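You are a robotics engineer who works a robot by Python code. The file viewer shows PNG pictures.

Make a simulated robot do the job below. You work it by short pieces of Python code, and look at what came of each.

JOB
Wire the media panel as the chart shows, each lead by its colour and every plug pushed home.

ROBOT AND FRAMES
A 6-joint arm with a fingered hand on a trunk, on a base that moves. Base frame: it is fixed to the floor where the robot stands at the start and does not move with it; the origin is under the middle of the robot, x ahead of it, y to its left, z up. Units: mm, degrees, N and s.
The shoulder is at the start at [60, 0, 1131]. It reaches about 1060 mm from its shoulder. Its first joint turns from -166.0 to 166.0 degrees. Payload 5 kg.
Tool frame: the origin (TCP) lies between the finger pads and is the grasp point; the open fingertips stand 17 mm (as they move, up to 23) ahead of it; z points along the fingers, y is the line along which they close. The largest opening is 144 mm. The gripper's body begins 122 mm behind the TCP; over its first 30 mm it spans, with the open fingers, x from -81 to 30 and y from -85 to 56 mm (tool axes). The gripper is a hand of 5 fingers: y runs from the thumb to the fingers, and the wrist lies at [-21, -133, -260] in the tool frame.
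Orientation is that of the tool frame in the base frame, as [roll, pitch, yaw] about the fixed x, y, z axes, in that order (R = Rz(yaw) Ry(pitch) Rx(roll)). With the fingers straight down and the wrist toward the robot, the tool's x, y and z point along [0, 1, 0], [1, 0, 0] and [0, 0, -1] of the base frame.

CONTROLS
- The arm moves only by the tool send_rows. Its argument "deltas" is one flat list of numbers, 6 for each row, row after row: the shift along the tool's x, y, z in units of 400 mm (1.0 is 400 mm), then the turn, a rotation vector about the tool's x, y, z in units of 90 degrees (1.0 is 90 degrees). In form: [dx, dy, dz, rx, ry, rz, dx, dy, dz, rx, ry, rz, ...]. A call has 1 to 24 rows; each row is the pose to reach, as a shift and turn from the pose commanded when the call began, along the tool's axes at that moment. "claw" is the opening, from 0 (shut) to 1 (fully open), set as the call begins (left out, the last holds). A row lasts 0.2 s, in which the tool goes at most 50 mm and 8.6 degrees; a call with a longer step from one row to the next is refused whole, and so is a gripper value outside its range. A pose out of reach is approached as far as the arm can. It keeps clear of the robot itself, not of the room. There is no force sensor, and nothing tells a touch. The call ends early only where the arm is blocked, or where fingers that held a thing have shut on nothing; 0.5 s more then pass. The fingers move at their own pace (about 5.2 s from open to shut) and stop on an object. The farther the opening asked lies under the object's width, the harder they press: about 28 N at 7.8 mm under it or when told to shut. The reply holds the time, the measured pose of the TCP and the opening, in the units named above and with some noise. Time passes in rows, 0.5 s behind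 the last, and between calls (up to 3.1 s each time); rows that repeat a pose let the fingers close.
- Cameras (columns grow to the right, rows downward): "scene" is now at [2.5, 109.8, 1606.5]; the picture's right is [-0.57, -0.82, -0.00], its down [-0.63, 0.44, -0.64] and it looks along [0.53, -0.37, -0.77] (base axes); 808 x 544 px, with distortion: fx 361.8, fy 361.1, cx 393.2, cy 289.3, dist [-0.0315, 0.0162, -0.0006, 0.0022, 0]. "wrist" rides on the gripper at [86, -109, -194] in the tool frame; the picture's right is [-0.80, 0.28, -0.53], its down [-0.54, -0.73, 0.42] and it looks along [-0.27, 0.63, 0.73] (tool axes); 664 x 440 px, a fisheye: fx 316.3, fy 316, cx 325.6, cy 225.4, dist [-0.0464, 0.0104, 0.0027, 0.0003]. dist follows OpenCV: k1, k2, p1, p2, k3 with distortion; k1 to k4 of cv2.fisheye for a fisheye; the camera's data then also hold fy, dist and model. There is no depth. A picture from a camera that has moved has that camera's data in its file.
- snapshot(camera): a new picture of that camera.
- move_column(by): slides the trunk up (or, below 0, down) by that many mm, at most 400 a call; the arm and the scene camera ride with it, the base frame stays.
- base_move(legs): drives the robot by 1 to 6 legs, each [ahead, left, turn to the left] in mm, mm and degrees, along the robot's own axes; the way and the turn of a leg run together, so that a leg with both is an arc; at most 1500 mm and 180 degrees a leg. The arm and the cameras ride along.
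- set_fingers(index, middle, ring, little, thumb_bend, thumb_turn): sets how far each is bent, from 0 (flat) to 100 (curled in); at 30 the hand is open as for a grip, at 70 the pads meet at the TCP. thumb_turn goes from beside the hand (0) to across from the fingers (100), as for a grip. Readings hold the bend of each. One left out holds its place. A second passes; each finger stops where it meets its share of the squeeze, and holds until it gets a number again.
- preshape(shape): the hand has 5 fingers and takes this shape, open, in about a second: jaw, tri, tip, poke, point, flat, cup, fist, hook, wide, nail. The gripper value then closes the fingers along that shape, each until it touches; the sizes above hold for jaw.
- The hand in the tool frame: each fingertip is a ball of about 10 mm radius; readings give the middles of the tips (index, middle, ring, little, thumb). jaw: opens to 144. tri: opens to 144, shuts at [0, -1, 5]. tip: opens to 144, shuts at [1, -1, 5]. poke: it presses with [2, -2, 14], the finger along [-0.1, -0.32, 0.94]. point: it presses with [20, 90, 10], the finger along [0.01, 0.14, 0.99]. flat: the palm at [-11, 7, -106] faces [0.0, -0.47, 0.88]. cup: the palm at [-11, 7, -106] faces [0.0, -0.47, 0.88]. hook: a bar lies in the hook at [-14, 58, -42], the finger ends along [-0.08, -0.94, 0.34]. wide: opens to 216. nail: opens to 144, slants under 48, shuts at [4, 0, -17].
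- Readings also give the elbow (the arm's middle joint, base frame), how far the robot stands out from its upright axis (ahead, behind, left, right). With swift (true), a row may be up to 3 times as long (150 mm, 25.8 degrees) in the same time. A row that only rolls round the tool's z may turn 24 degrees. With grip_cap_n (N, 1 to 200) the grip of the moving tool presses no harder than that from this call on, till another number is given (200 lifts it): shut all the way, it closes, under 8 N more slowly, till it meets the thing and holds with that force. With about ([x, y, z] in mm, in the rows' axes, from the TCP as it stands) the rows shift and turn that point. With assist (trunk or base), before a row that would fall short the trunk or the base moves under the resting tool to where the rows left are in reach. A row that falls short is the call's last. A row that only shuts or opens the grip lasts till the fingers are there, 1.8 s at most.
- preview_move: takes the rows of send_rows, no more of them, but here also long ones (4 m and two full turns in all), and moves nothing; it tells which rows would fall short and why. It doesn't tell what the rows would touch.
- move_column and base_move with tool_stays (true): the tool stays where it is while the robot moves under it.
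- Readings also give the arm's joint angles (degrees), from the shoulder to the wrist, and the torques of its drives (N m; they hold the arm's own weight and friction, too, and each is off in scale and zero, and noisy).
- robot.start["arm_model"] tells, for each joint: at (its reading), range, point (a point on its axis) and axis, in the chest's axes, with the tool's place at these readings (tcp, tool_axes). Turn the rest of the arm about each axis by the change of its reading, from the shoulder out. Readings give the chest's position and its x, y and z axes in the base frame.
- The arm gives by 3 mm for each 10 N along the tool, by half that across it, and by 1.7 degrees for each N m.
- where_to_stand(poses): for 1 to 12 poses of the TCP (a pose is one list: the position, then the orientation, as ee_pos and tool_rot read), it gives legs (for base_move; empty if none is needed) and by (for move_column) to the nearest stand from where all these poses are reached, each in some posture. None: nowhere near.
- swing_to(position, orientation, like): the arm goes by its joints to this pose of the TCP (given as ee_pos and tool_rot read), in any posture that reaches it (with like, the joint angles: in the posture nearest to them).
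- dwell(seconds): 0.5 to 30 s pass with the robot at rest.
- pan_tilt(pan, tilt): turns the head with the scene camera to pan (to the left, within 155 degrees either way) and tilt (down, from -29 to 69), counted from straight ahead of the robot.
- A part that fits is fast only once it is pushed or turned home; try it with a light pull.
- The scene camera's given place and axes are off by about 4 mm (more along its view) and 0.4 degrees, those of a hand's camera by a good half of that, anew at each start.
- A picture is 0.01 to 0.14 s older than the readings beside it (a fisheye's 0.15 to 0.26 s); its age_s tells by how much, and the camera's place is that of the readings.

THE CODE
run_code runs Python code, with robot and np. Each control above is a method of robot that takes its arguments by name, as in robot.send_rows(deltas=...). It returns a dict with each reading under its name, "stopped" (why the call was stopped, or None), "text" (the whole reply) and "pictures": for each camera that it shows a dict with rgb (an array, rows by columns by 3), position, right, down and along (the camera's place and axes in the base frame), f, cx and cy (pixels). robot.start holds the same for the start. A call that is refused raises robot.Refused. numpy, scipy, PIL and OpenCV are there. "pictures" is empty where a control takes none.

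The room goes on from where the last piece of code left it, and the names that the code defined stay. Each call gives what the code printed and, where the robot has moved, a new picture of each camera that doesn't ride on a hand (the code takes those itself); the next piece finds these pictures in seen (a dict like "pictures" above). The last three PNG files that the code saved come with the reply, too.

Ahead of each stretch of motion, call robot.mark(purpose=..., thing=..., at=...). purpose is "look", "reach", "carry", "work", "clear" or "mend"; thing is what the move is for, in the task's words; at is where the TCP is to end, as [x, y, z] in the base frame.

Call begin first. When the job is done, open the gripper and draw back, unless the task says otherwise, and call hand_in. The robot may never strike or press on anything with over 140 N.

Request:
begin()

```text
The code runs in /workdir/runs/start0.
time: 0.0
ee_pos: [-10.9, -461.1, 1161.3]
tool_rot: [179.9, 0.0, 90.0]
grip_width: 144.0
shape: jaw
bend: [30.0, 30.0, 30.0, 30.0, 30.0, 97.0]
fingertips: [[9.1, 80.5, 4.1], [-15.2, 82.2, 6.4], [-39.4, 83.1, -0.1], [-60.6, 80.2, -25.8], [-0.6, -83.2, 3.4]]
joint angles: [112.8, 12.1, 0.0, 89.7, -4.2, 114.8, -153.3]
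joint torques: [-1.25, -23.45, 0.17, -16.76, 2.01, 2.24, -0.11]
elbow: [15.9, -105.5, 1469.1]
trunk travel left (down, up): [-540.0, 50.0]
robot x, y, heading: [-1.5, -0.0, 0.4]
stands out: [319.0, 319.0, 319.0, 550.0]
chest position: [-0.5, -2.5, 1129.4]
chest axes: [[1.0, 0.0, 0.0008], [0.0, 1.0, 0.0009], [-0.0008, -0.0009, 1.0]]
head pan, tilt: [-35.0, 50.0]
at 0 s; pictures: scene
```

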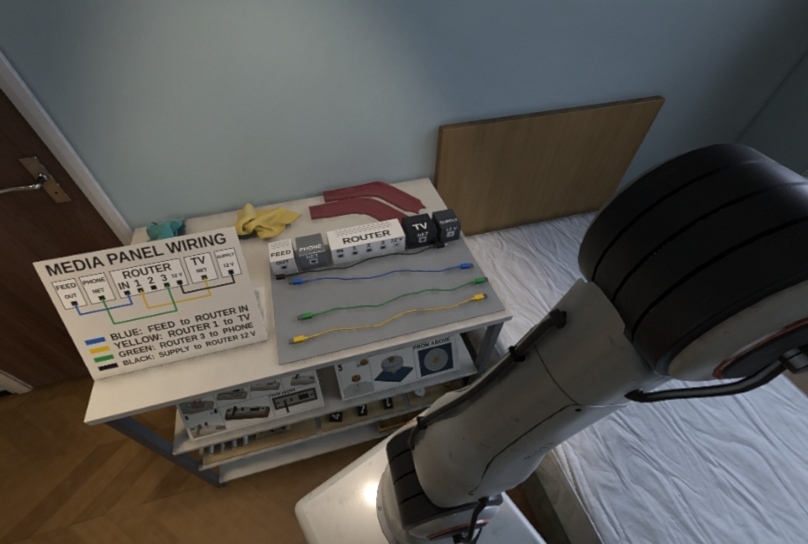

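```python
import cv2, json
from PIL import Image
s=robot.start
for k,v in s.items():
    if k not in('pictures','text'): print(k,v)
p=s['pictures']['scene']
print({k:v for k,v in p.items() if k!='rgb'})
def crop(p,box,sc,name):
    im=Image.fromarray(p['rgb'] if isinstance(p,dict) else p).crop(box)
    im=im.resize((int(im.width*sc),int(im.height*sc)),Image.BICUBIC); im.save(name)
crop(p,(250,190,530,380),5,'a.png')
crop(p,(20,210,290,390),5,'b.png')
crop(p,(160,320,480,480),4,'c.png')
```

```text
stopped None
time 0.0
ee_pos [-10.9, -461.1, 1161.3]
tool_rot [179.9, 0.0, 90.0]
grip_width 144.0
shape jaw
bend [30.0, 30.0, 30.0, 30.0, 30.0, 97.0]
fingertips [[9.1, 80.5, 4.1], [-15.2, 82.2, 6.4], [-39.4, 83.1, -0.1], [-60.6, 80.2, -25.8], [-0.6, -83.2, 3.4]]
joint angles [112.8, 12.1, 0.0, 89.7, -4.2, 114.8, -153.3]
joint torques [-1.25, -23.45, 0.17, -16.76, 2.01, 2.24, -0.11]
elbow [15.9, -105.5, 1469.1]
trunk travel left (down, up) [-540.0, 50.0]
robot x, y, heading [-1.5, -0.0, 0.4]
stands out [319.0, 319.0, 319.0, 550.0]
chest position [-0.5, -2.5, 1129.4]
chest axes [[1.0, 0.0, 0.0008], [0.0, 1.0, 0.0009], [-0.0008, -0.0009, 1.0]]
head pan, tilt [-35.0, 50.0]
arm_model {'at': [112.82, 12.15, 0.0, 89.68, -4.24, 114.79, -153.3], 'range': [[-164.0, 164.0], [-84.0, 118.0], [0.0, 0.0], [2.0, 147.0], [-164.0, 164.0], [-164.0, 164.0], [-172.0, 172.0]], 'point': [[60.8, 0.8, -171.4], [60.9, 1.0, 0.2], [52.3, -19.5, 104.0], [17.5, -102.6, 337.9], [-35.5, -228.4, 349.4], [-141.4, -480.1, 292.6], [-99.3, -480.2, 236.6]], 'axis': [[-0.0008, -0.0009, -1.0], [0.9217, -0.3878, -0.0004], [0.0, 0.0, 0.0], [0.9217, -0.3878, -0.0004], [-0.3797, -0.9023, -0.2039], [0.6111, -0.7742, -0.165], [0.6012, -0.0012, -0.7991]], 'slides': [False, False, False, False, False, False, False], 'tcp':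 [-8.3, -459.2, 32.2], 'tool_axes': [[0.0007, 1.0, -0.001], [1.0, -0.0007, -0.0008], [-0.0008, -0.001, -1.0]]}
{'position': array([   2.5,  109.8, 1606.5]), 'right': array([-0.5736, -0.8191, -0.0012]), 'down': array([-0.6268,  0.4399, -0.6431]), 'along': array([ 0.5273, -0.3681, -0.7658]), 'f': 361.8, 'cx': 393.2, 'cy': 289.3, 'fy': 361.1, 'dist': array([-0.0315,  0.0162, -0.0006,  0.0022,  0.    ]), 'model': 'radial', 'age_s': 0.116}
at 0 s; pictures: a.png, b.png, c.png
```

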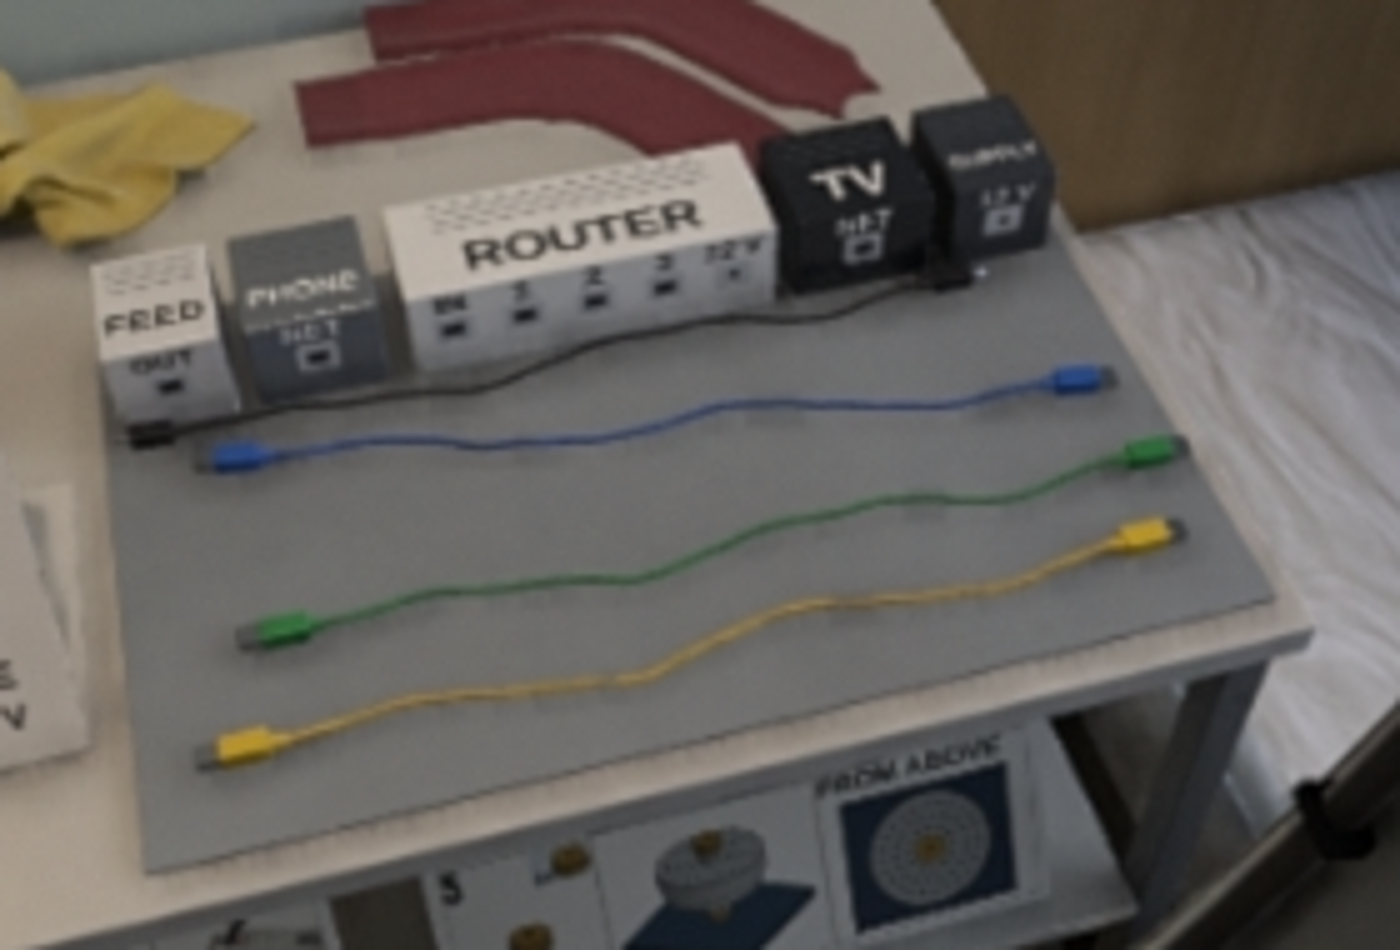

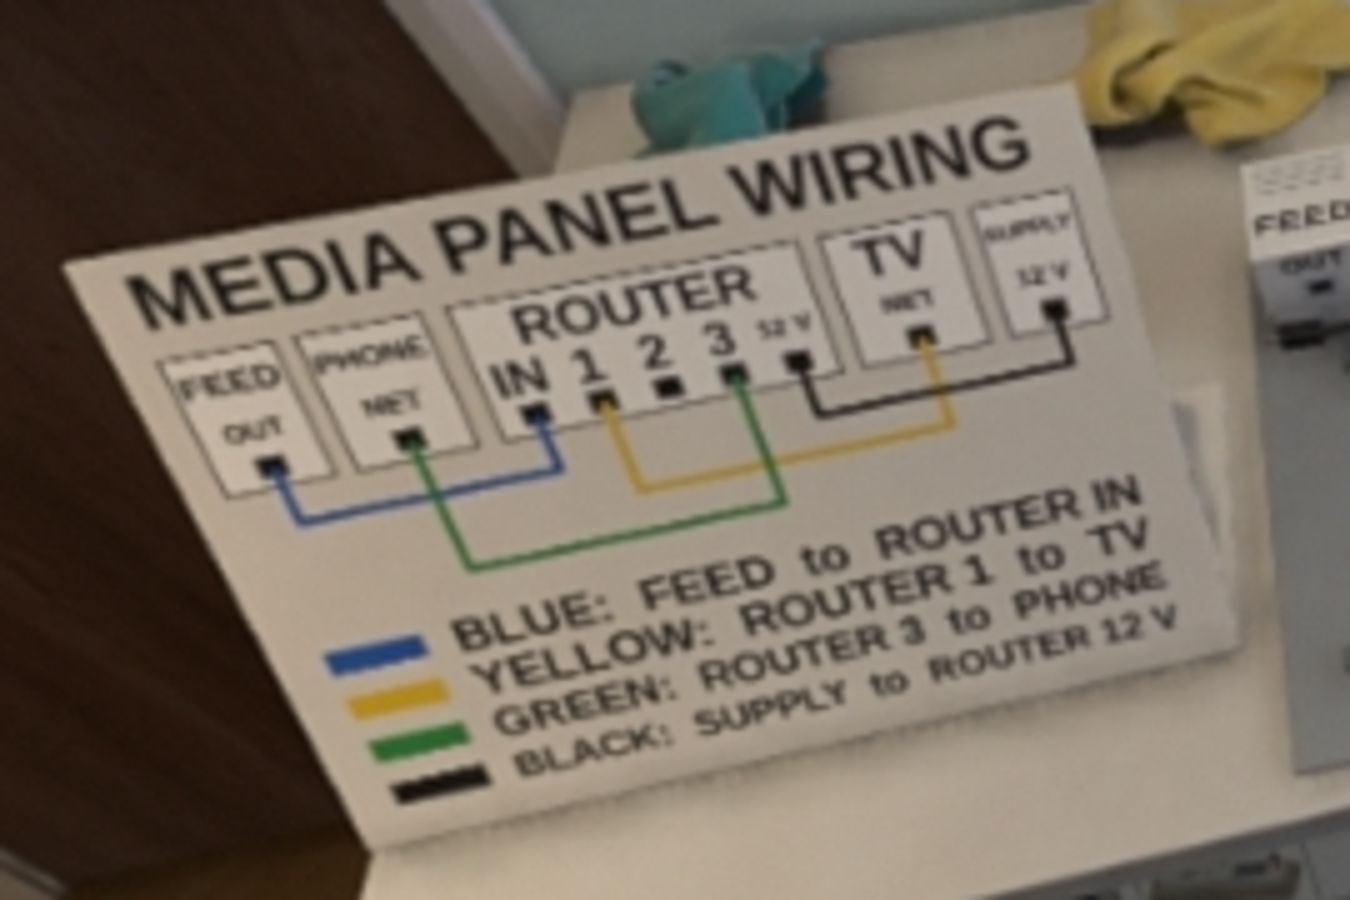

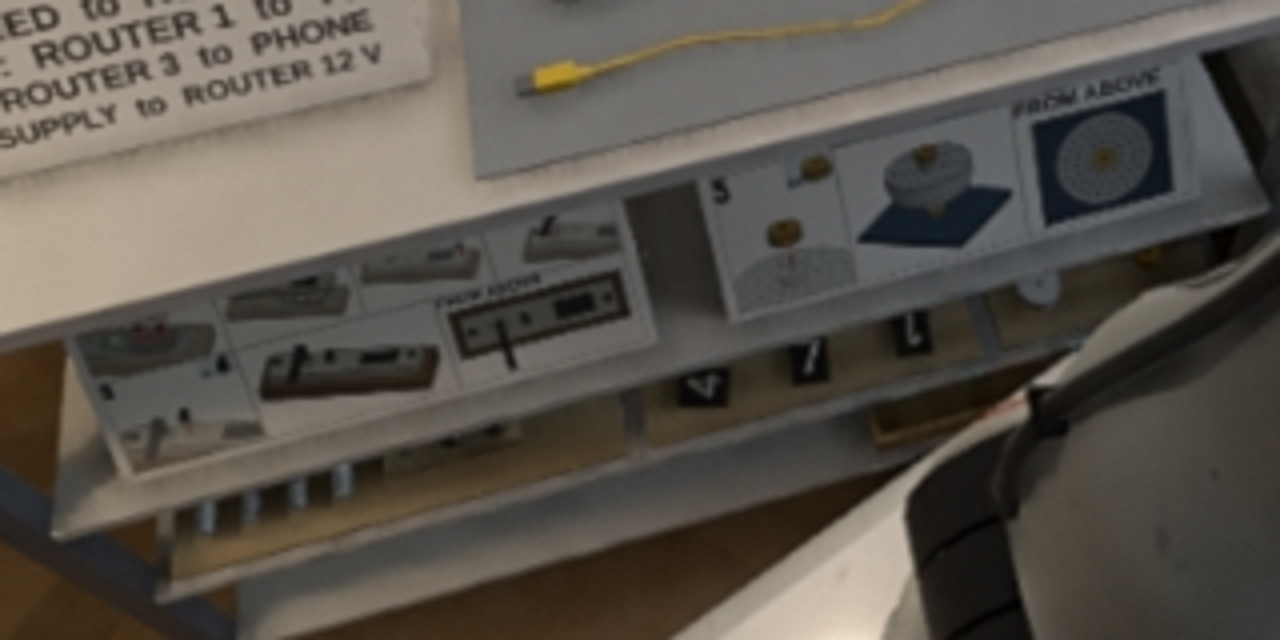

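```python
from scipy.spatial.transform import Rotation as Rot
np.set_printoptions(precision=2,suppress=True,linewidth=160)
def Kof(p): return np.array([[p['f'],0,p['cx']],[0,p['fy'],p['cy']],[0,0,1.]])
def Rof(p): return np.array([p['right'],p['down'],p['along']]).T
def ray(p,uv):
    uv=np.array(uv,float).reshape(-1,1,2)
    if p['model']=='radial': n=cv2.undistortPoints(uv,Kof(p),np.array(p['dist'],float))
    else: n=cv2.fisheye.undistortPoints(uv,Kof(p),np.array(p['dist'],float)[:4])
    n=n.reshape(-1,2); d=np.c_[n,np.ones(len(n))]@Rof(p).T
    return d/np.linalg.norm(d,axis=1)[:,None]
def onz(p,uv,z):
    d=ray(p,uv); o=np.array(p['position']); return o+d*((z-o[2])/d[:,2])[:,None]
def proj(p,X):
    X=np.array(X,float).reshape(-1,3); c=((X-p['position'])@Rof(p)).reshape(-1,1,3)
    if p['model']=='radial': u,_=cv2.projectPoints(c,np.zeros(3),np.zeros(3),Kof(p),np.array(p['dist'],float))
    else: u,_=cv2.fisheye.projectPoints(c,np.zeros(3),np.zeros(3),Kof(p),np.array(p['dist'],float)[:4])
    return u.reshape(-1,2)
def tri(obs):
    A=np.zeros((3,3));b=np.zeros(3)
    for p,uv in obs:
        d=ray(p,uv)[0];M=np.eye(3)-np.outer(d,d);A+=M;b+=M@np.array(p['position'])
    X=np.linalg.solve(A,b)
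    return X,[proj(p,X)[0]-np.array(uv) for p,uv in obs]
S0=p
r=robot.snapshot(camera='wrist'); W0=r['pictures']['wrist']
print({k:v for k,v in W0.items() if k!='rgb'})
crop(W0,(0,0,664,440),2,'a.png')
# mat corners
for z in (700,750,800,850,900):
    print(z, onz(S0,[(279,364.5),(505,310),(270,270),(84,424),(512,316),(430,178)],z)[:,:2].round(0).tolist())
```

```text
{'position': array([-118.6, -374.4, 1356.1]), 'right': array([ 0.28, -0.8 ,  0.53]), 'down': array([-0.73, -0.54, -0.42]), 'along': array([ 0.63, -0.27, -0.73]), 'f': 316.3, 'cx': 325.6, 'cy': 225.4, 'fy': 316.0, 'dist': array([-0.05,  0.01,  0.  ,  0.  ]), 'model': 'fisheye', 'age_s': 0.202}
700 [[585.0, 94.0], [357.0, -563.0], [942.0, -28.0], [711.0, 572.0], [328.0, -564.0], [1061.0, -829.0]]
750 [[553.0, 95.0], [337.0, -526.0], [890.0, -20.0], [672.0, 547.0], [310.0, -527.0], [1003.0, -777.0]]
800 [[521.0, 96.0], [318.0, -489.0], [838.0, -13.0], [633.0, 521.0], [292.0, -489.0], [944.0, -725.0]]
850 [[488.0, 97.0], [298.0, -452.0], [786.0, -5.0], [594.0, 496.0], [274.0, -452.0], [886.0, -673.0]]
900 [[456.0, 98.0], [279.0, -415.0], [735.0, 2.0], [555.0, 470.0], [256.0, -415.0], [828.0, -622.0]]
at 0 s; pictures: a.png
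```

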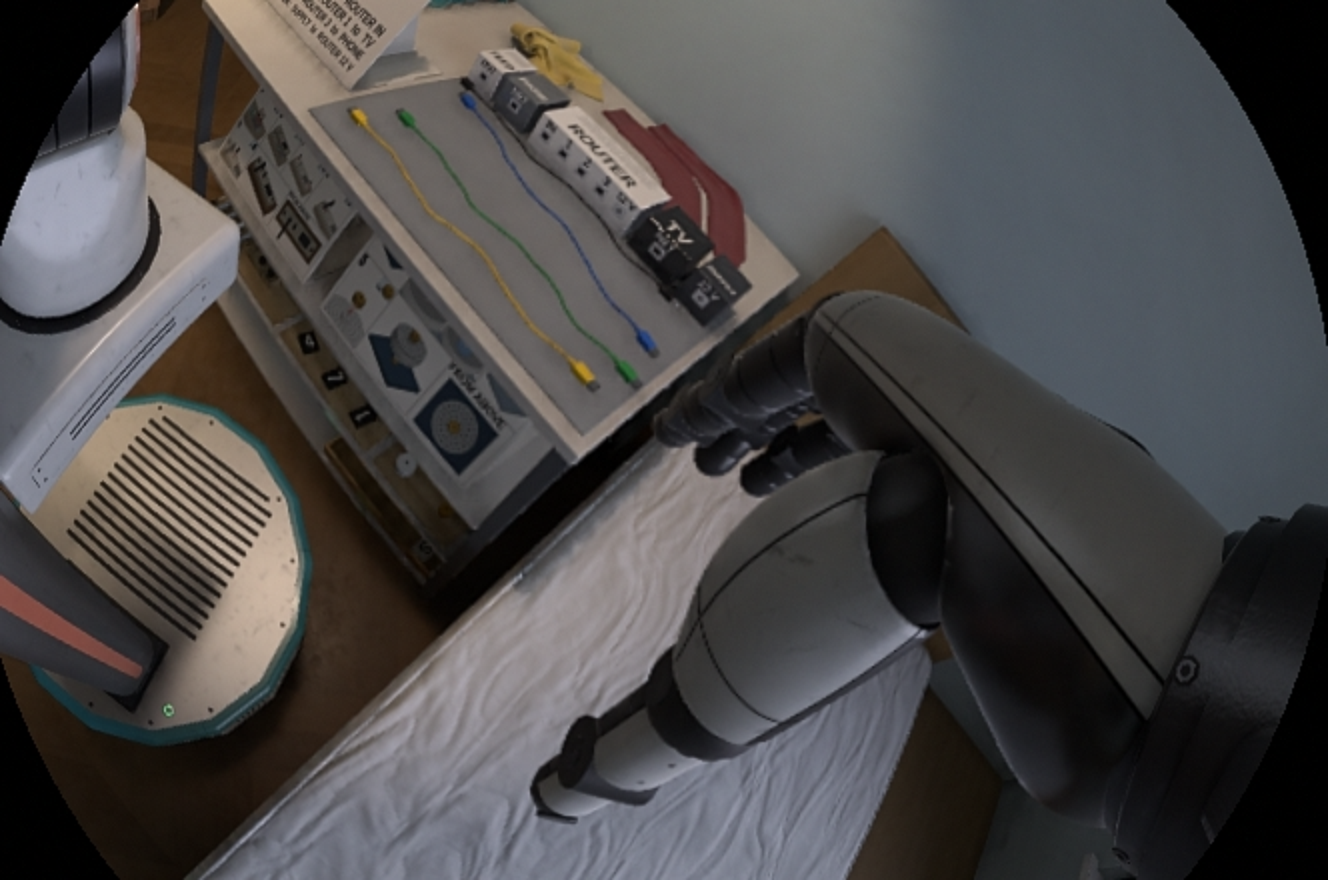

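```python
def snap(cam,n=1):
    ims=[]
    for i in range(n):
        r=robot.snapshot(camera=cam); p=r['pictures'][cam]; ims.append(p['rgb'].astype(float))
    p=dict(p); p['rgb']=np.clip(np.mean(ims,0)+.5,0,255).astype(np.uint8); p['r']={k:v for k,v in r.items() if k not in('pictures','text')}
    return p
W0=snap('wrist',6);S0=snap('scene',6)
print(W0['r'])
print(W0['position'],Rof(W0).tolist(),W0['dist'].tolist())
from PIL import ImageDraw
def zoom(p,box,sc,name,pts=None,gamma=1,step=10):
    a=p['rgb'] if isinstance(p,dict) else p
    a=(255*(a/255.)**gamma).astype(np.uint8)
    im=Image.fromarray(a).crop(box); im=im.resize((int(im.width*sc),int(im.height*sc)),Image.BICUBIC)
    d=ImageDraw.Draw(im)
    for x in range(-(-box[0]//step)*step,box[2],step):
        X=(x+.5-box[0])*sc; d.line([(X,0),(X,8)],fill=(255,255,0)); d.text((X+2,8),str(x),fill=(255,255,0))
    for y in range(-(-box[1]//step)*step,box[3],step):
        Y=(y+.5-box[1])*sc; d.line([(0,Y),(8,Y)],fill=(255,255,0)); d.text((10,Y-5),str(y),fill=(255,255,0))
    if pts is not None:
        for u,v in pts:
            X=(u+.5-box[0])*sc;Y=(v+.5-box[1])*sc; d.ellipse([X-2,Y-2,X+2,Y+2],fill=(255,0,0))
    im.save(name)
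zoom(W0,(140,10,410,240),5,'a.png',gamma=.8)
zoom(S0,(260,200,520,370),5.5,'b.png',gamma=.8)
```

```text
{'stopped': None, 'taken': ''}
[-118.6 -374.4 1356.1] [[0.282, -0.7263, 0.6268], [-0.7973, -0.5408, -0.268], [0.5336, -0.4242, -0.7317]] [-0.0464, 0.0104, 0.0027, 0.0003]
at 0 s; pictures: a.png, b.png
```

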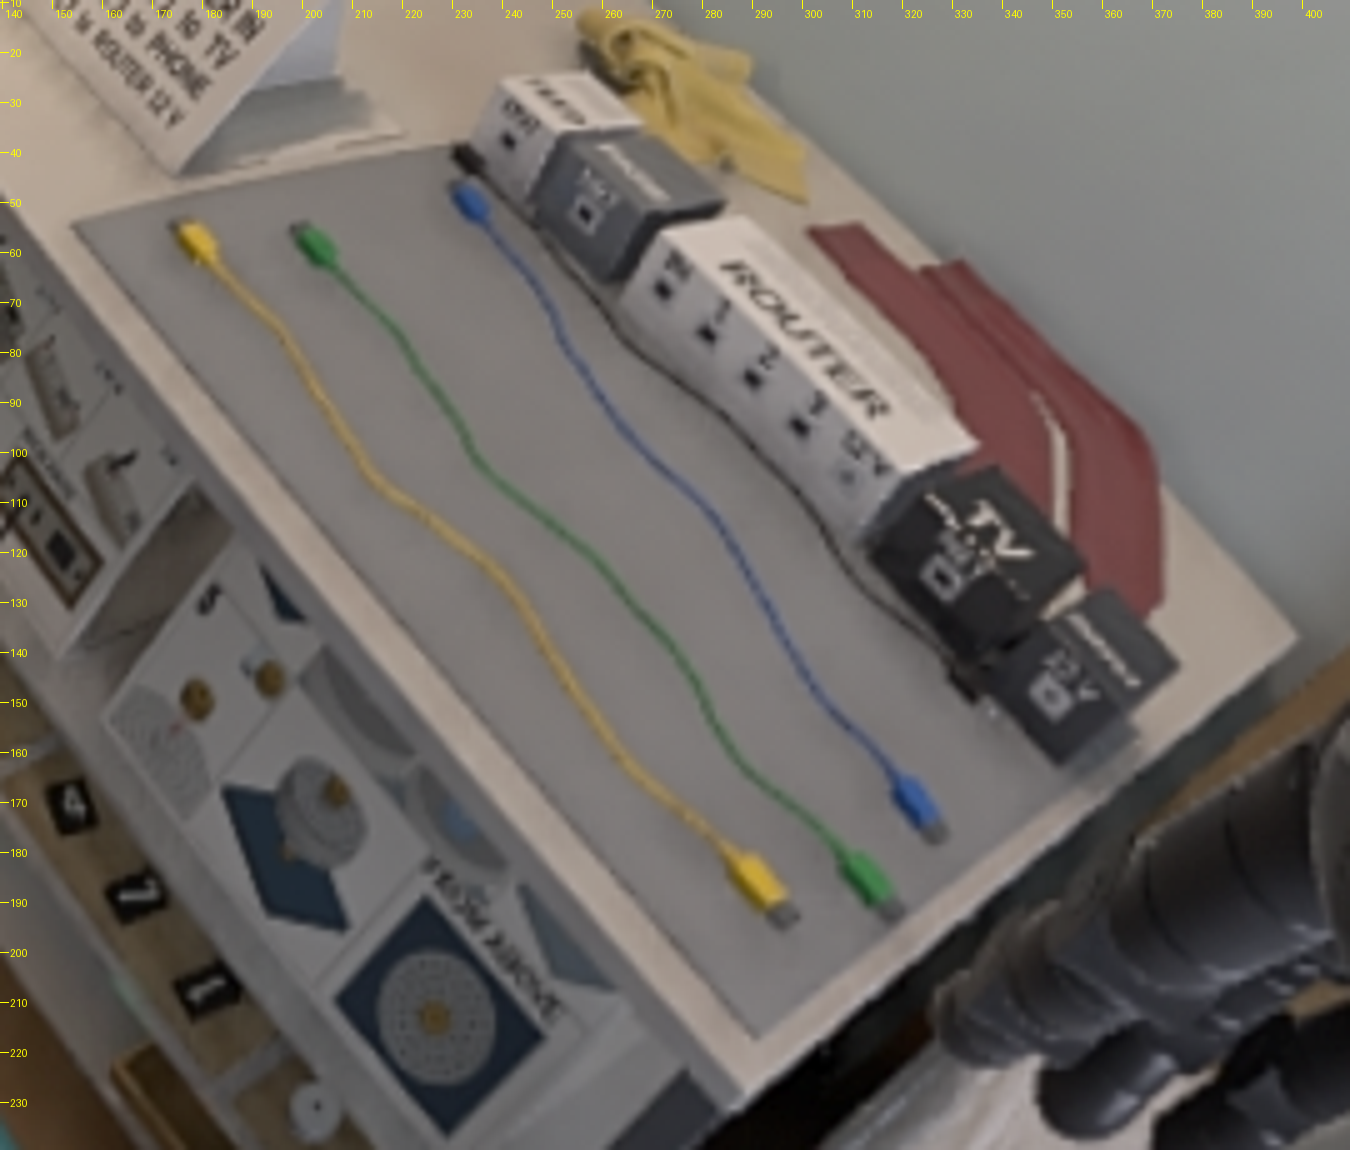

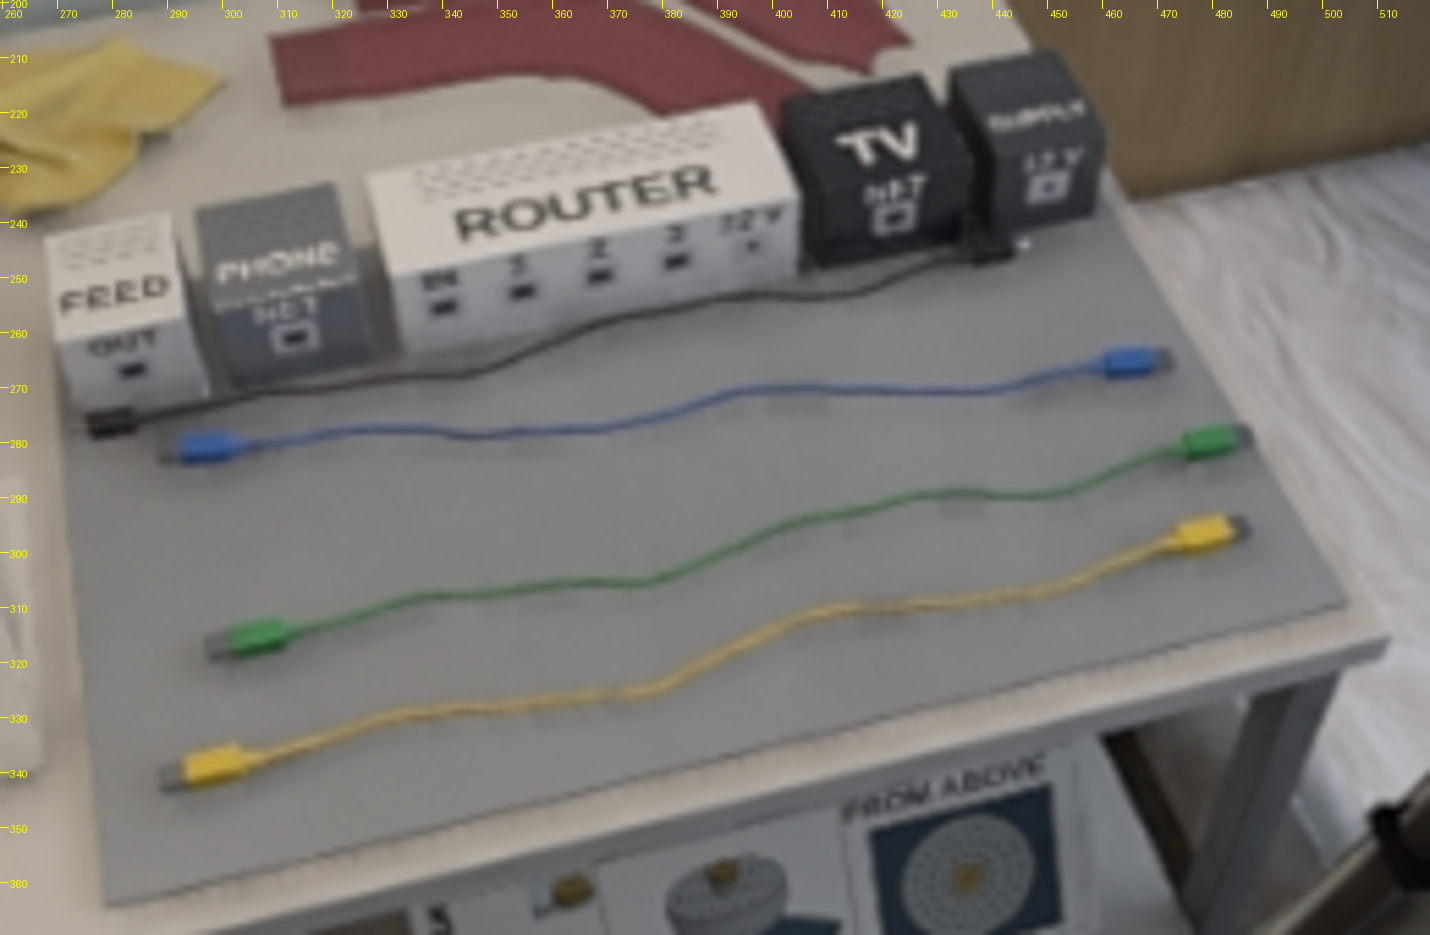

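```python
def uz(box,sc): return lambda x,y:(box[0]+x/sc-.5,box[1]+y/sc-.5)
w=uz((140,10),5); c=uz((260,200),5.5)
pts={'matFL':((73,224),(105,908)),'matFR':((757,1040),(1348,603)),'tabFR':((745,1093),(1388,637)),
'yL':((198,243),(213,766)),'yR':((757,880),(1205,534)),'gL':((317,247),(257,637)),'gR':((868,878),(1210,441)),
'bL':((470,201),(203,447)),'bR':((914,802),(1128,362)),'kL':((467,158),(112,424)),'kR':((965,684),(990,252)),
'FEED':((510,141),(132,371)),'PHONE':((586,214),(294,338)),'IN':((663,289),(444,307)),'1':((708,332),(523,291)),'2':((753,377),(600,276)),'3':((800,426),(677,261)),'12V':((848,476),(753,246)),'TV':((941,577),(895,218)),'SUP':((1051,695),(1048,187)),
'routTL':((660,227),(388,272)),'routTR':((905,477),(800,194)),'routBL':((619,298),(404,354)),'routBR':((858,545),(797,274)),'routBackR':((980,443),(757,101))}
P={}
for k,(a,b) in pts.items():
    X,e=tri([(W0,w(*a)),(S0,c(*b))]);P[k]=X;print(k,X.round(1),np.round(e,1).tolist())
```

```text
matFL [527.6  95.  795.6] [[-1.1, 0.6], [-0.0, -1.5]]
matFR [ 322.6 -494.   795.2] [[-0.1, 0.1], [-0.0, -0.1]]
tabFR [ 299.3 -501.3  787. ] [[-0.3, 0.2], [-0.0, -0.3]]
yL [561.4  22.5 804.9] [[-0.8, 0.5], [0.0, -1.0]]
yR [ 391.  -456.   809.7] [[-0.3, 0.2], [-0.0, -0.2]]
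gL [617.6 -28.5 804.9] [[-0.7, 0.4], [0.0, -0.9]]
gR [ 437.9 -505.1  806.8] [[-0.3, 0.2], [0.0, -0.2]]
bL [748.6 -60.9 805.6] [[-0.7, 0.4], [0.0, -0.8]]
bR [ 508.2 -510.3  804.5] [[-0.1, 0.1], [0.0, -0.1]]
kL [793.8 -27.7 805.2] [[-0.8, 0.4], [0.1, -1.0]]
kR [ 624.1 -507.4  801.5] [[-0.2, 0.1], [0.0, -0.2]]
FEED [799.4 -48.4 830.5] [[-1.0, 0.5], [0.1, -1.2]]
PHONE [ 770.  -131.4  830.8] [[-0.8, 0.4], [0.1, -0.9]]
IN [ 741.  -209.5  832.6] [[-0.6, 0.3], [0.1, -0.7]]
1 [ 726.1 -251.7  833.3] [[-0.7, 0.3], [0.1, -0.7]]
2 [ 711.2 -293.1  833.7] [[-0.7, 0.3], [0.1, -0.7]]
3 [ 697.2 -335.6  832.7] [[-0.6, 0.3], [0.1, -0.6]]
12V [ 682.4 -377.7  832.7] [[-0.6, 0.3], [0.1, -0.6]]
TV [ 654.4 -458.   832.1] [[-0.4, 0.2], [0.1, -0.4]]
SUP [ 625.3 -548.9  831.1] [[-0.5, 0.2], [0.1, -0.4]]
routTL [ 751.2 -184.6  864.4] [[-0.5, 0.2], [0.1, -0.5]]
routTR [ 676.2 -405.2  860.8] [[-0.3, 0.1], [0.0, -0.2]]
routBL [ 750.5 -185.1  802.3] [[-0.7, 0.4], [0.1, -0.8]]
routBR [ 680.5 -408.3  796.2] [[-0.7, 0.3], [0.1, -0.7]]
routBackR [ 753.4 -430.7  865.6] [[-0.6, 0.2], [0.1, -0.6]]
at 0 s; pictures: none, as the robot has not moved
```

```python
am=robot.start['arm_model']
AT=np.array(am['at']);RG=np.array(am['range']);PT=np.array(am['point']);AX=np.array(am['axis'])
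chest=np.array(robot.start['chest position']);chestR=np.array(robot.start['chest axes']).T
def fk(q,full=False):
    R=np.eye(3);t=np.zeros(3);ps=[]
    for i in range(7):
        ps.append(chest+chestR@(R@PT[i]+t))
        if i==2: continue
        Ri=Rot.from_rotvec(AX[i]/np.linalg.norm(AX[i])*np.radians(q[i]-AT[i])).as_matrix()
        t=t+R@(PT[i]-Ri@PT[i]);R=R@Ri
    pos=chest+chestR@(R@np.array(am['tcp'])+t);Rt=chestR@R@np.array(am['tool_axes']).T
    return (pos,Rt,ps) if full else (pos,Rt)
from scipy.optimize import least_squares
IDX=[0,1,3,4,5,6]
def ik(pos,R,q0):
    def f(x):
        q=np.zeros(7);q[IDX]=x;p_,R_=fk(q)
        return np.r_[p_-pos,300*Rot.from_matrix(R_@R.T).as_rotvec()]
    s=least_squares(f,np.clip(np.array(q0)[IDX],RG[IDX,0]+.01,RG[IDX,1]-.01),bounds=(RG[IDX,0],RG[IDX,1]),max_nfev=60)
    q=np.zeros(7);q[IDX]=s.x;return q,np.linalg.norm(s.fun)
ang=np.radians(-19.2);U=np.array([np.cos(ang),np.sin(ang),0]);V=np.array([-np.sin(ang),np.cos(ang),0]);Z=np.array([0,0,1.])
def uvz(X): return np.array(X)@np.array([U,V,Z]).T
def xyz(a): return np.array(a,float)@np.array([U,V,Z])
def Rtool(xang,tilt=0,lean=0):
    # xang: heading of tool x in the panel frame (0 = into panel, 90 = left); tilt about tool y (+: fingers point toward +x); lean about x (+: fingers point toward +y)
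    a=np.radians(xang);x=np.cos(a)*U+np.sin(a)*V;z=-Z;y=np.cross(z,x)
    return np.array([x,y,z]).T@Rot.from_euler('x',-lean,degrees=True).as_matrix()@Rot.from_euler('y',tilt,degrees=True).as_matrix()
for k in P: print(k,uvz(P[k]).round(1))
# lower shelves
w2=uz((0,0),2)
zoom(S0,(80,300,520,544),3,'a.png',gamma=.7,step=20); zoom(W0,(0,40,340,400),3,'b.png',gamma=.7,step=20)
ch0=chest.copy();cR0=chestR.copy()
chest=ch0+80*U; chestR=Rot.from_euler('z',-19.2,degrees=True).as_matrix()
for name,pp,R in [('FEED A',(755,216,832),Rtool(0,0)),('FEED A25',(755,216,832),Rtool(0,25)),('SUP A',(755,-313,832),Rtool(0,0)),('SUP A25',(755,-313,832),Rtool(0,25)),('SUP B',(755,-313,832),Rtool(180,0)),('SUP B25',(755,-313,832),Rtool(180,-25)),('IN B25',(755,45,832),Rtool(180,-25)),
  ('yL',(523,205,808),Rtool(90,25)),('yR B',(519,-302,808),Rtool(90,-25)),('yR A',(519,-302,808),Rtool(-90,20)),('bR A',(647,-315,808),Rtool(-90,20))]:
    q,e=ik(xyz(pp),R,[0,30,0,80,0,40,0]);print(name,q.round(0),round(e,1))
chest=ch0;chestR=cR0
```

```text
matFL [467.  263.3 795.6]
matFR [ 467.1 -360.4  795.2]
tabFR [ 447.5 -375.   787. ]
yL [522.8 205.9 804.9]
yR [ 519.2 -302.   809.7]
gL [592.6 176.2 804.9]
gR [ 579.6 -333.   806.8]
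bL [727.  188.6 805.6]
bR [ 647.8 -314.8  804.5]
kL [758.7 234.9 805.2]
kR [ 756.3 -273.9  801.5]
FEED [770.8 217.2 830.5]
PHONE [770.4 129.1 830.8]
IN [768.7  45.8 832.6]
1 [768.5   1.1 833.3]
2 [768.1 -42.9 833.7]
3 [768.8 -87.6 832.7]
12V [ 768.7 -132.3  832.7]
TV [ 768.6 -217.3  832.1]
SUP [ 771.  -312.7  831.1]
routTL [770.1  72.7 864.4]
routTR [ 771.9 -160.3  860.8]
routBL [769.7  72.  802.3]
routBR [ 776.9 -161.8  796.2]
routBackR [ 853.1 -158.9  865.6]
FEED A [-31.  58.   0.  64. -61.  96. 104.] 0.0
FEED A25 [-36.  49.   0.  89. -71.  72. 148.] 0.0
SUP A [ 17.  48.   0.  84. -65.  56.  93.] 0.0
SUP A25 [  20.   39.    0.  107. -102.   31.  156.] 0.0
SUP B [  35.   86.    0.   12.  -16.  128. -170.] 6.0
SUP B25 [  40.   60.    0.   64. -110.  -87.   46.] 0.0
IN B25 [   9.   39.    0.  103.   52.   51. -172.] 10.3
yL [ -17.   25.    0.  147.  153.   40. -148.] 17.1
yR B [ 41.  23.   0. 141.  -8. -33. -23.] 0.0
yR A [ 21.  44.   0. 100. -54.  83. 161.] 0.0
bR A [ 18.  60.   0.  69. -58. 103. 147.] 0.0
at 0 s; pictures: a.png, b.png
```

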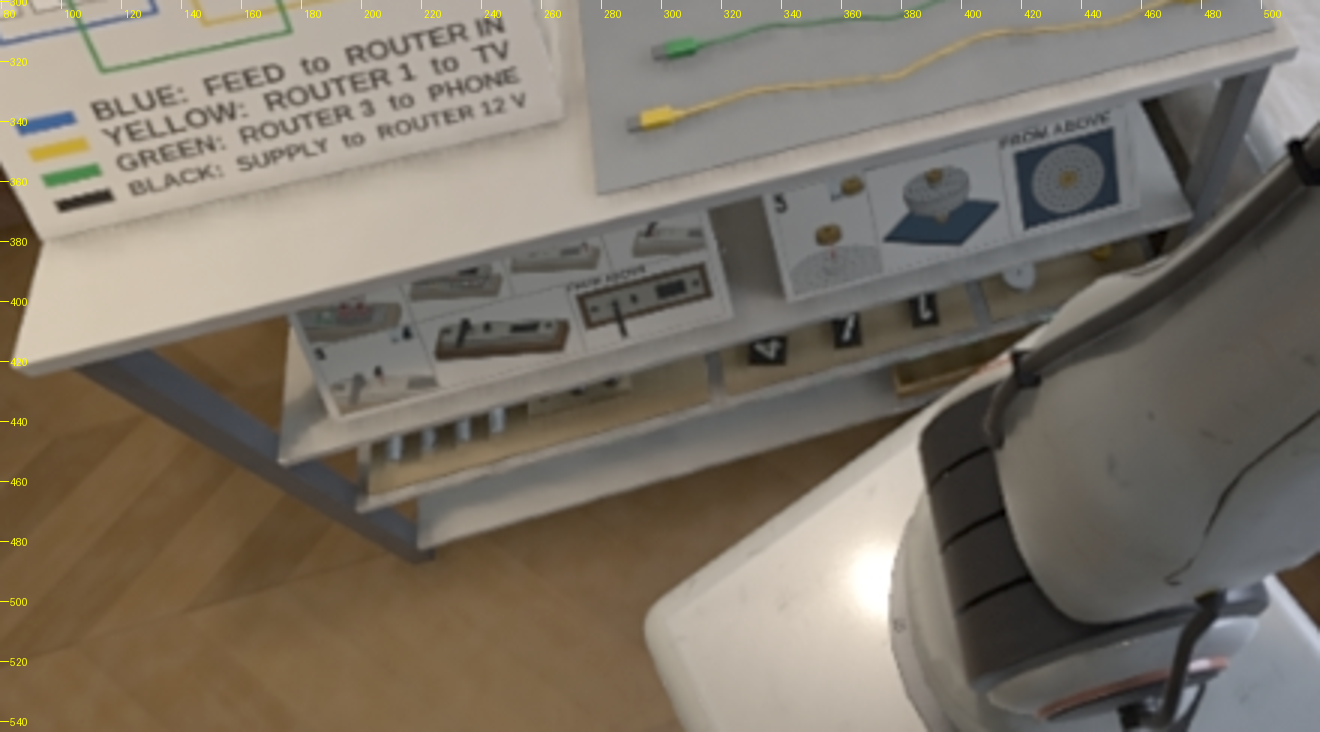

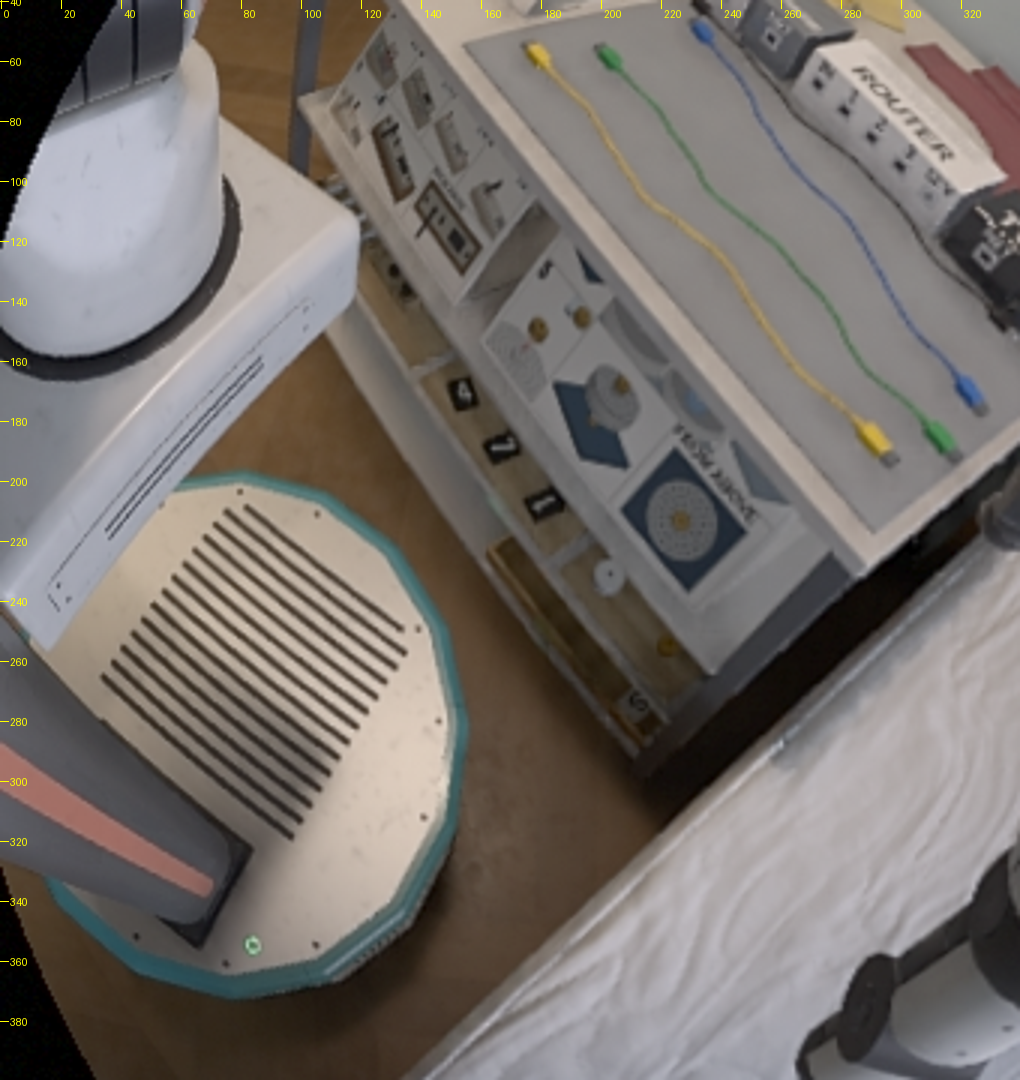

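```python
from scipy.spatial.transform import Slerp
def follow(q,poses,n=8,verbose=True):
    p0,R0=fk(q)
    for name,p1,R1 in poses:
        sl=Slerp([0,1],Rot.from_matrix([R0,R1]));emax=0;m6=999
        for t in np.linspace(0,1,n+1)[1:]:
            q,e=ik(p0+(p1-p0)*t,sl(t).as_matrix(),q);emax=max(e,emax);m6=min(m6,abs(q[5]))
        if verbose: print(name,q.round(0),round(emax,1),'min|q6|',round(m6))
        p0,R0=p1,R1
    return q
for d,tn in((0,0),(60,-19.2)):
  chest=ch0+d*U; chestR=Rot.from_euler('z',tn,degrees=True).as_matrix()
  for T in (0,20):
    print('---',d,T)
    L=[('look',(600,-300,1000),Rtool(90)),('mid',(620,-300,900),Rtool(0,T)),('kR A',(700,-274,808),Rtool(-90,T)),('SUP A',(755,-313,832),Rtool(0,T)),('kL',(700,200,808),Rtool(90,T)),('12V',(755,-132,832),Rtool(0,T)),('bR A',(647,-315,808),Rtool(-90,T)),('IN',(755,45,832),Rtool(0,T)),('FEED',(755,217,832),Rtool(0,T)),('yL',(523,205,808),Rtool(90,T)),('1',(755,0,832),Rtool(0,T)),('yR',(519,-302,808),Rtool(-90,T))]
    follow(AT.copy(),[(n,xyz(a),R) for n,a,R in L])
  print('--- B')
  T=-20
  L=[('look',(600,-300,1000),Rtool(90)),('kR B',(700,-274,808),Rtool(90,T)),('SUP B',(755,-313,832),Rtool(180,T)),('TV B',(755,-217,832),Rtool(180,T)),('IN B',(755,45,832),Rtool(180,T))]
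  follow(AT.copy(),[(n,xyz(a),R) for n,a,R in L])
chest=ch0;chestR=cR0
```

```text
--- 0 0
look [ 59.  21.   0. 101.  31.  41. -80.] 0.0 min|q6| 41
mid [ 38.  35.   0.  96. -65.  56.  90.] 0.0 min|q6| 17
kR A [ 38.  87.   0.  12. -69. 143. 103.] 41.0 min|q6| 67
SUP A [ 35.  92.   0.   2. -67. 100.  47.] 43.0 min|q6| 100
kL [  1.  92.   0.   2. -37.  88.  -6.] 171.9 min|q6| 88
12V [ 21.  92.   0.   2. -76. 116.  51.] 167.7 min|q6| 91
bR A [ 42.  88.   0.  12. -74. 147.  95.] 52.9 min|q6| 122
IN [  6.  60.   0.  62. -63.  86.  95.] 2.0 min|q6| 86
FEED [ -7.  75.   0.  34. -68. 109.  86.] 0.0 min|q6| 88
yL [  -7.   25.    0.  134. -133.   23.  145.] 0.0 min|q6| 23
1 [ 10.  58.   0.  65. -63.  82.  95.] 0.0 min|q6| 25
yR [ 46.  57.   0.  71. -48. 104. 126.] 0.0 min|q6| 86
--- 0 20
look [ 59.  21.   0. 101.  31.  41. -80.] 0.0 min|q6| 41
mid [ 41.  27.   0. 113. -84.  32. 132.] 0.0 min|q6| 4
kR A [ 32.  89.   0.  12. -79. 139. 118.] 24.4 min|q6| 44
SUP A [ 37.  92.   0.   2. -59.  88.  61.] 106.7 min|q6| 88
kL [ 13.  94.   0.   2.  -6.  83. -21.] 202.8 min|q6| 83
12V [ 20.  93.   0.   2. -72. 105.  69.] 202.5 min|q6| 83
bR A [ 36.  95.   0.   2. -90. 150. 103.] 115.1 min|q6| 112
IN [  3.  94.   0.   2. -80. 116.  78.] 110.1 min|q6| 116
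FEED [-10.  94.   0.   2. -82. 120.  87.] 105.7 min|q6| 117
yL [  9.  94.   0.   2. -16. 102. -26.] 307.6 min|q6| 101
1 [  7.  93.   0.   2. -79. 114.  76.] 302.5 min|q6| 101
yR [  40.   93.    0.   11. -102.  164.   92.] 120.8 min|q6| 123
--- B
look [ 59.  21.   0. 101.  31.  41. -80.] 0.0 min|q6| 41
kR B [ 43.  44.   0.  98.   8.  -4. -37.] 0.0 min|q6| 3
SUP B [  56.   87.    0.   12. -104. -109.   79.] 10.7 min|q6| 11
TV B [  50.   68.    0.   48. -111.  -89.   63.] 5.7 min|q6| 89
IN B [  29.   51.    0.   79. -109.  -61.   54.] 0.0 min|q6| 61
--- 60 0
look [ 43.  12.   0. 113.  36.  40. -87.] 0.0 min|q6| 40
mid [ 19.  26.   0. 110. -68.  52.  97.] 0.0 min|q6| 12
kR A [ 19.  78.   0.  31. -62. 135. 111.] 0.0 min|q6| 61
SUP A [ 16.  50.   0.  79. -64.  59.  90.] 0.0 min|q6| 59
kL [ -22.   35.    0.  114. -109.   16.  119.] 0.0 min|q6| 16
12V [ -0.  47.   0.  86. -64.  67. 101.] 0.0 min|q6| 21
bR A [ 24.  67.   0.  51. -54. 118. 119.] 0.0 min|q6| 74
IN [-16.  50.   0.  79. -61.  80. 104.] 0.0 min|q6| 80
FEED [-30.  62.   0.  58. -62.  99. 100.] 0.0 min|q6| 82
yL [ -35.   21.    0.  141. -130.   28.  147.] 0.0 min|q6| 28
1 [-12.  49.   0.  82. -62.  76. 104.] 0.0 min|q6| 30
yR [ 28.  48.   0.  89. -44.  93. 133.] 0.0 min|q6| 80
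--- 60 20
look [ 43.  12.   0. 113.  36.  40. -87.] 0.0 min|q6| 40
mid [ 23.  19.   0. 125. 102. -31. -21.] 0.0 min|q6| 2
kR A [ 11.  55.   0.  83. 164. -79.  34.] 107.0 min|q6| 41
SUP A [ 19.  42.   0.  99. 112. -34. -27.] 72.9 min|q6| 34
kL [-12.  35.   0. 118. -26. -19.  56.] 0.0 min|q6| 19
12V [ -0.  39.   0. 105. 122. -46. -13.] 0.0 min|q6| 19
bR A [ 16.  53.   0.  87. 164. -79.  31.] 83.8 min|q6| 54
IN [-19.  42.   0.  99. 139. -60.  -6.] 60.4 min|q6| 60
FEED [-34.  52.   0.  80. 155. -76.  -1.] 0.0 min|q6| 62
yL [-20.  22.   0. 147.   3. -36.  42.] 0.0 min|q6| 32
1 [-14.  41.   0. 102. 134. -56.  -7.] 0.0 min|q6| 32
yR [ 19.  43.   0. 105. 164. -74.  31.] 45.2 min|q6| 62
--- B
look [ 43.  12.   0. 113.  36.  40. -87.] 0.0 min|q6| 40
kR B [  26.   37.    0.  109.  136.    6. -172.] 21.2 min|q6| 6
SUP B [  37.   66.    0.   51.   12.   92. -172.] 20.4 min|q6| 14
TV B [  31.   55.    0.   71.   22.   79. -172.] 19.0 min|q6| 79
IN B [   9.   43.    0.   95.   45.   55. -165.] 5.6 min|q6| 55
at 0 s; pictures: none, as the robot has not moved
```

```python
for d,sv,dz in ((70,-35,0),(70,-35,-120),(70,-35,-220)):
  chest=ch0+d*U+sv*V+dz*Z; chestR=Rot.from_euler('z',-19.2,degrees=True).as_matrix()
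  for T in (0,18):
    print('---',d,sv,dz,T)
    qm,e=ik(xyz((700,-100,860)),Rtool(0,T),[0,47,0,86,-64,67,101])
    L=[('kR A',(700,-260,808),Rtool(-70,T)),('SUP A',(755,-313,832),Rtool(0,T)),('kL',(700,200,808),Rtool(80,T)),('bR A',(647,-315,808),Rtool(-95,T)),('FEED',(760,217,810),Rtool(0,T)),('gL',(593,176,808),Rtool(90,T)),('yL',(523,205,808),Rtool(90,T)),('yR',(519,-302,808),Rtool(-90,T))]
    for n,a,R in L: follow(qm.copy(),[(n,xyz(a),R)])
chest=ch0;chestR=cR0
bed=tri([(W0,uz((0,40),3)(780,745)),(S0,(515,330))]); print(uvz(onz(W0,[uz((0,40),3)(780,745),uz((0,40),3)(420,1070)],550)),uvz(onz(S0,[(475,240),(540,470),(600,540)],550)))
```

```text
--- 70 -35 0 0
kR A [ 13.  64.   0.  58. -55. 110. 117.] 0.0 min|q6| 73
SUP A [ 13.  48.   0.  84. -65.  59.  94.] 0.0 min|q6| 59
kL [-29.  36.   0. 111. -91.  26. 110.] 0.0 min|q6| 26
bR A [ 22.  64.   0.  58. -49. 115. 127.] 0.0 min|q6| 75
FEED [-32.  67.   0.  51. -62. 102. 100.] 0.0 min|q6| 71
gL [ -30.   25.    0.  132. -126.   24.  141.] 0.0 min|q6| 24
yL [ -40.   22.    0.  139. -121.   29.  143.] 0.0 min|q6| 29
yR [ 25.  45.   0.  94. -42.  90. 137.] 0.0 min|q6| 73
--- 70 -35 0 18
kR A [  7.  59.   0.  71. -60.  97. 142.] 0.0 min|q6| 57
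SUP A [ 15.  41.   0. 102. -83.  38. 134.] 0.0 min|q6| 38
kL [ -22.   34.    0.  117. -143.   15.  172.] 14.9 min|q6| 15
bR A [ 16.  62.   0.  64. -56. 108. 147.] 0.0 min|q6| 59
FEED [-36.  57.   0.  74. -66.  80. 133.] 0.0 min|q6| 55
gL [ -26.   23.    0.  134. -151.   18.  172.] 45.7 min|q6| 18
yL [ -35.   19.    0.  142. -145.   24.  172.] 41.9 min|q6| 24
yR [ 18.  44.   0. 100. -51.  85. 160.] 0.0 min|q6| 57
--- 70 -35 -120 0
kR A [ 13.  54.   0.  58. -63. 124. 106.] 0.0 min|q6| 86
SUP A [ 13.  37.   0.  83. -62.  68.  81.] 0.0 min|q6| 68
kL [-29.  22.   0. 111. -64.  31.  77.] 0.0 min|q6| 31
bR A [ 22.  54.   0.  58. -58. 130. 116.] 0.0 min|q6| 87
FEED [-32.  57.   0.  51. -68. 113.  90.] 0.0 min|q6| 83
gL [-30.   7.   0. 132. -74.  22.  86.] 0.0 min|q6| 22
yL [-40.   2.   0. 139. -76.  29.  94.] 0.0 min|q6| 29
yR [ 25.  33.   0.  94. -48. 106. 127.] 0.0 min|q6| 86
--- 70 -35 -120 18
kR A [  7.  48.   0.  72. -65. 109. 132.] 0.0 min|q6| 67
SUP A [ 15.  28.   0. 101. -68.  44. 112.] 0.0 min|q6| 44
kL [-21.  19.   0. 120. -83.   7. 114.] 0.0 min|q6| 7
bR A [ 16.  51.   0.  66. -63. 121. 137.] 0.0 min|q6| 69
FEED [-36.  46.   0.  75. -67.  90. 122.] 0.0 min|q6| 64
gL [ -21.    5.    0.  137. -146.    2.  172.] 13.4 min|q6| 2
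yL [ -29.   -2.    0.  147. -142.    8.  172.] 1.4 min|q6| 8
yR [ 18.  31.   0. 101. -55.  99. 149.] 0.0 min|q6| 68
--- 70 -35 -220 0
kR A [ 13.  50.   0.  52. -76. 142.  90.] 0.0 min|q6| 98
SUP A [ 13.  32.   0.  78. -62.  79.  69.] 0.0 min|q6| 79
kL [-29.  14.   0. 107. -51.  42.  56.] 0.0 min|q6| 42
bR A [ 22.  49.   0.  52. -74. 151.  98.] 0.0 min|q6| 100
FEED [-32.  54.   0.  44. -77. 128.  75.] 0.0 min|q6| 96
gL [-30.  -3.   0. 127. -48.  33.  52.] 0.0 min|q6| 33
yL [-40. -10.   0. 134. -54.  40.  62.] 0.0 min|q6| 40
yR [ 25.  26.   0.  90. -57. 122. 115.] 0.0 min|q6| 98
--- 70 -35 -220 18
kR A [  7.  42.   0.  68. -72. 122. 120.] 0.0 min|q6| 78
SUP A [ 15.  20.   0.  97. -60.  53.  95.] 0.0 min|q6| 53
kL [-21.   9.   0. 117. -26.  18.  51.] 0.0 min|q6| 18
bR A [ 16.  46.   0.  61. -74. 137. 123.] 0.0 min|q6| 80
FEED [-36.  40.   0.  71. -70. 100. 111.] 0.0 min|q6| 75
gL [-19.  -7.   0. 134.   7.  14.  12.] 0.0 min|q6| 14
yL [-29. -16.   0. 142. -21.  16.  46.] 0.0 min|q6| 16
yR [ 18.  23.   0.  98. -62. 114. 137.] 0.0 min|q6| 79
[[ 410.43 -442.16  550.  ]
 [ -46.96 -430.81  550.  ]] [[ 991.37 -550.39  550.  ]
 [  97.47 -342.36  550.  ]
 [ -83.03 -400.15  550.  ]]
at 0 s; pictures: none, as the robot has not moved
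```

```python
def show(r,keys=('stopped','time','ee_pos','tool_rot','grip_width','bend','fingertips','joint angles','joint torques')):
    for k in keys:
        if k in r: print(' ',k,r[k])
robot.mark(purpose='reach',thing='black lead',at=[-90,-480,1161])
D=70*U-25*V; th=np.radians(-19.6)
l=Rot.from_euler('z',-th/2-np.radians(.4)).apply(D)
r=robot.base_move(legs=[[float(l[0]),float(l[1]),-19.6]]); print(r['text'])
r=robot.pan_tilt(pan=-12,tilt=45); 
r=robot.preshape(shape='tip'); print(r['text'])
W1=snap('wrist',4); crop(W1,(0,0,664,440),2,'a.png')
```

```text
time: 1.6
ee_pos: [-104.6, -478.9, 1161.3]
tool_rot: [179.8, -0.1, 70.8]
grip_width: 144.0
shape: jaw
bend: [30.0, 30.0, 30.0, 30.0, 30.0, 97.0]
fingertips: [[9.1, 80.5, 4.1], [-15.2, 82.2, 6.4], [-39.4, 83.1, -0.1], [-60.6, 80.2, -25.8], [-0.6, -83.2, 3.4]]
joint angles: [112.8, 12.2, 0.0, 89.7, -4.2, 114.8, -153.3]
joint torques: [-1.55, -23.7, 0.48, -16.84, 2.1, 2.17, -0.04]
elbow: [36.9, -154.0, 1466.7]
trunk travel left (down, up): [-540.0, 50.0]
robot x, y, heading: [57.7, -50.7, -19.1]
stands out: [319.0, 319.0, 319.0, 550.0]
chest position: [55.4, -48.1, 1132.5]
chest axes: [[0.9445, -0.3287, 0.001], [0.3287, 0.9445, 0.0007], [-0.0011, -0.0004, 1.0]]
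head pan, tilt: [-35.0, 50.0]
time: 3.7
ee_pos: [-104.3, -479.3, 1161.5]
tool_rot: [179.8, -0.1, 70.8]
grip_width: 136.1
shape: tip
bend: [31.0, 90.0, 94.0, 93.0, 31.0, 97.0]
fingertips: [[-0.3, 80.8, 4.3], [-12.4, -5.4, -60.9], [-36.5, -10.0, -75.1], [-52.2, -12.2, -81.0], [-0.6, -83.2, 3.4]]
joint angles: [112.8, 12.1, 0.0, 89.7, -4.2, 114.8, -153.2]
joint torques: [-1.13, -23.64, 0.09, -16.26, 1.99, 2.12, -0.15]
elbow: [35.0, -148.9, 1467.1]
trunk travel left (down, up): [-540.0, 50.0]
robot x, y, heading: [57.7, -50.8, -19.0]
stands out: [319.0, 319.0, 319.0, 550.0]
chest position: [55.5, -48.3, 1132.5]
chest axes: [[0.9447, -0.3279, 0.0008], [0.3279, 0.9447, 0.0009], [-0.0011, -0.0006, 1.0]]
head pan, tilt: [-12.1, 45.1]
at 4 s; pictures: scene, a.png
```

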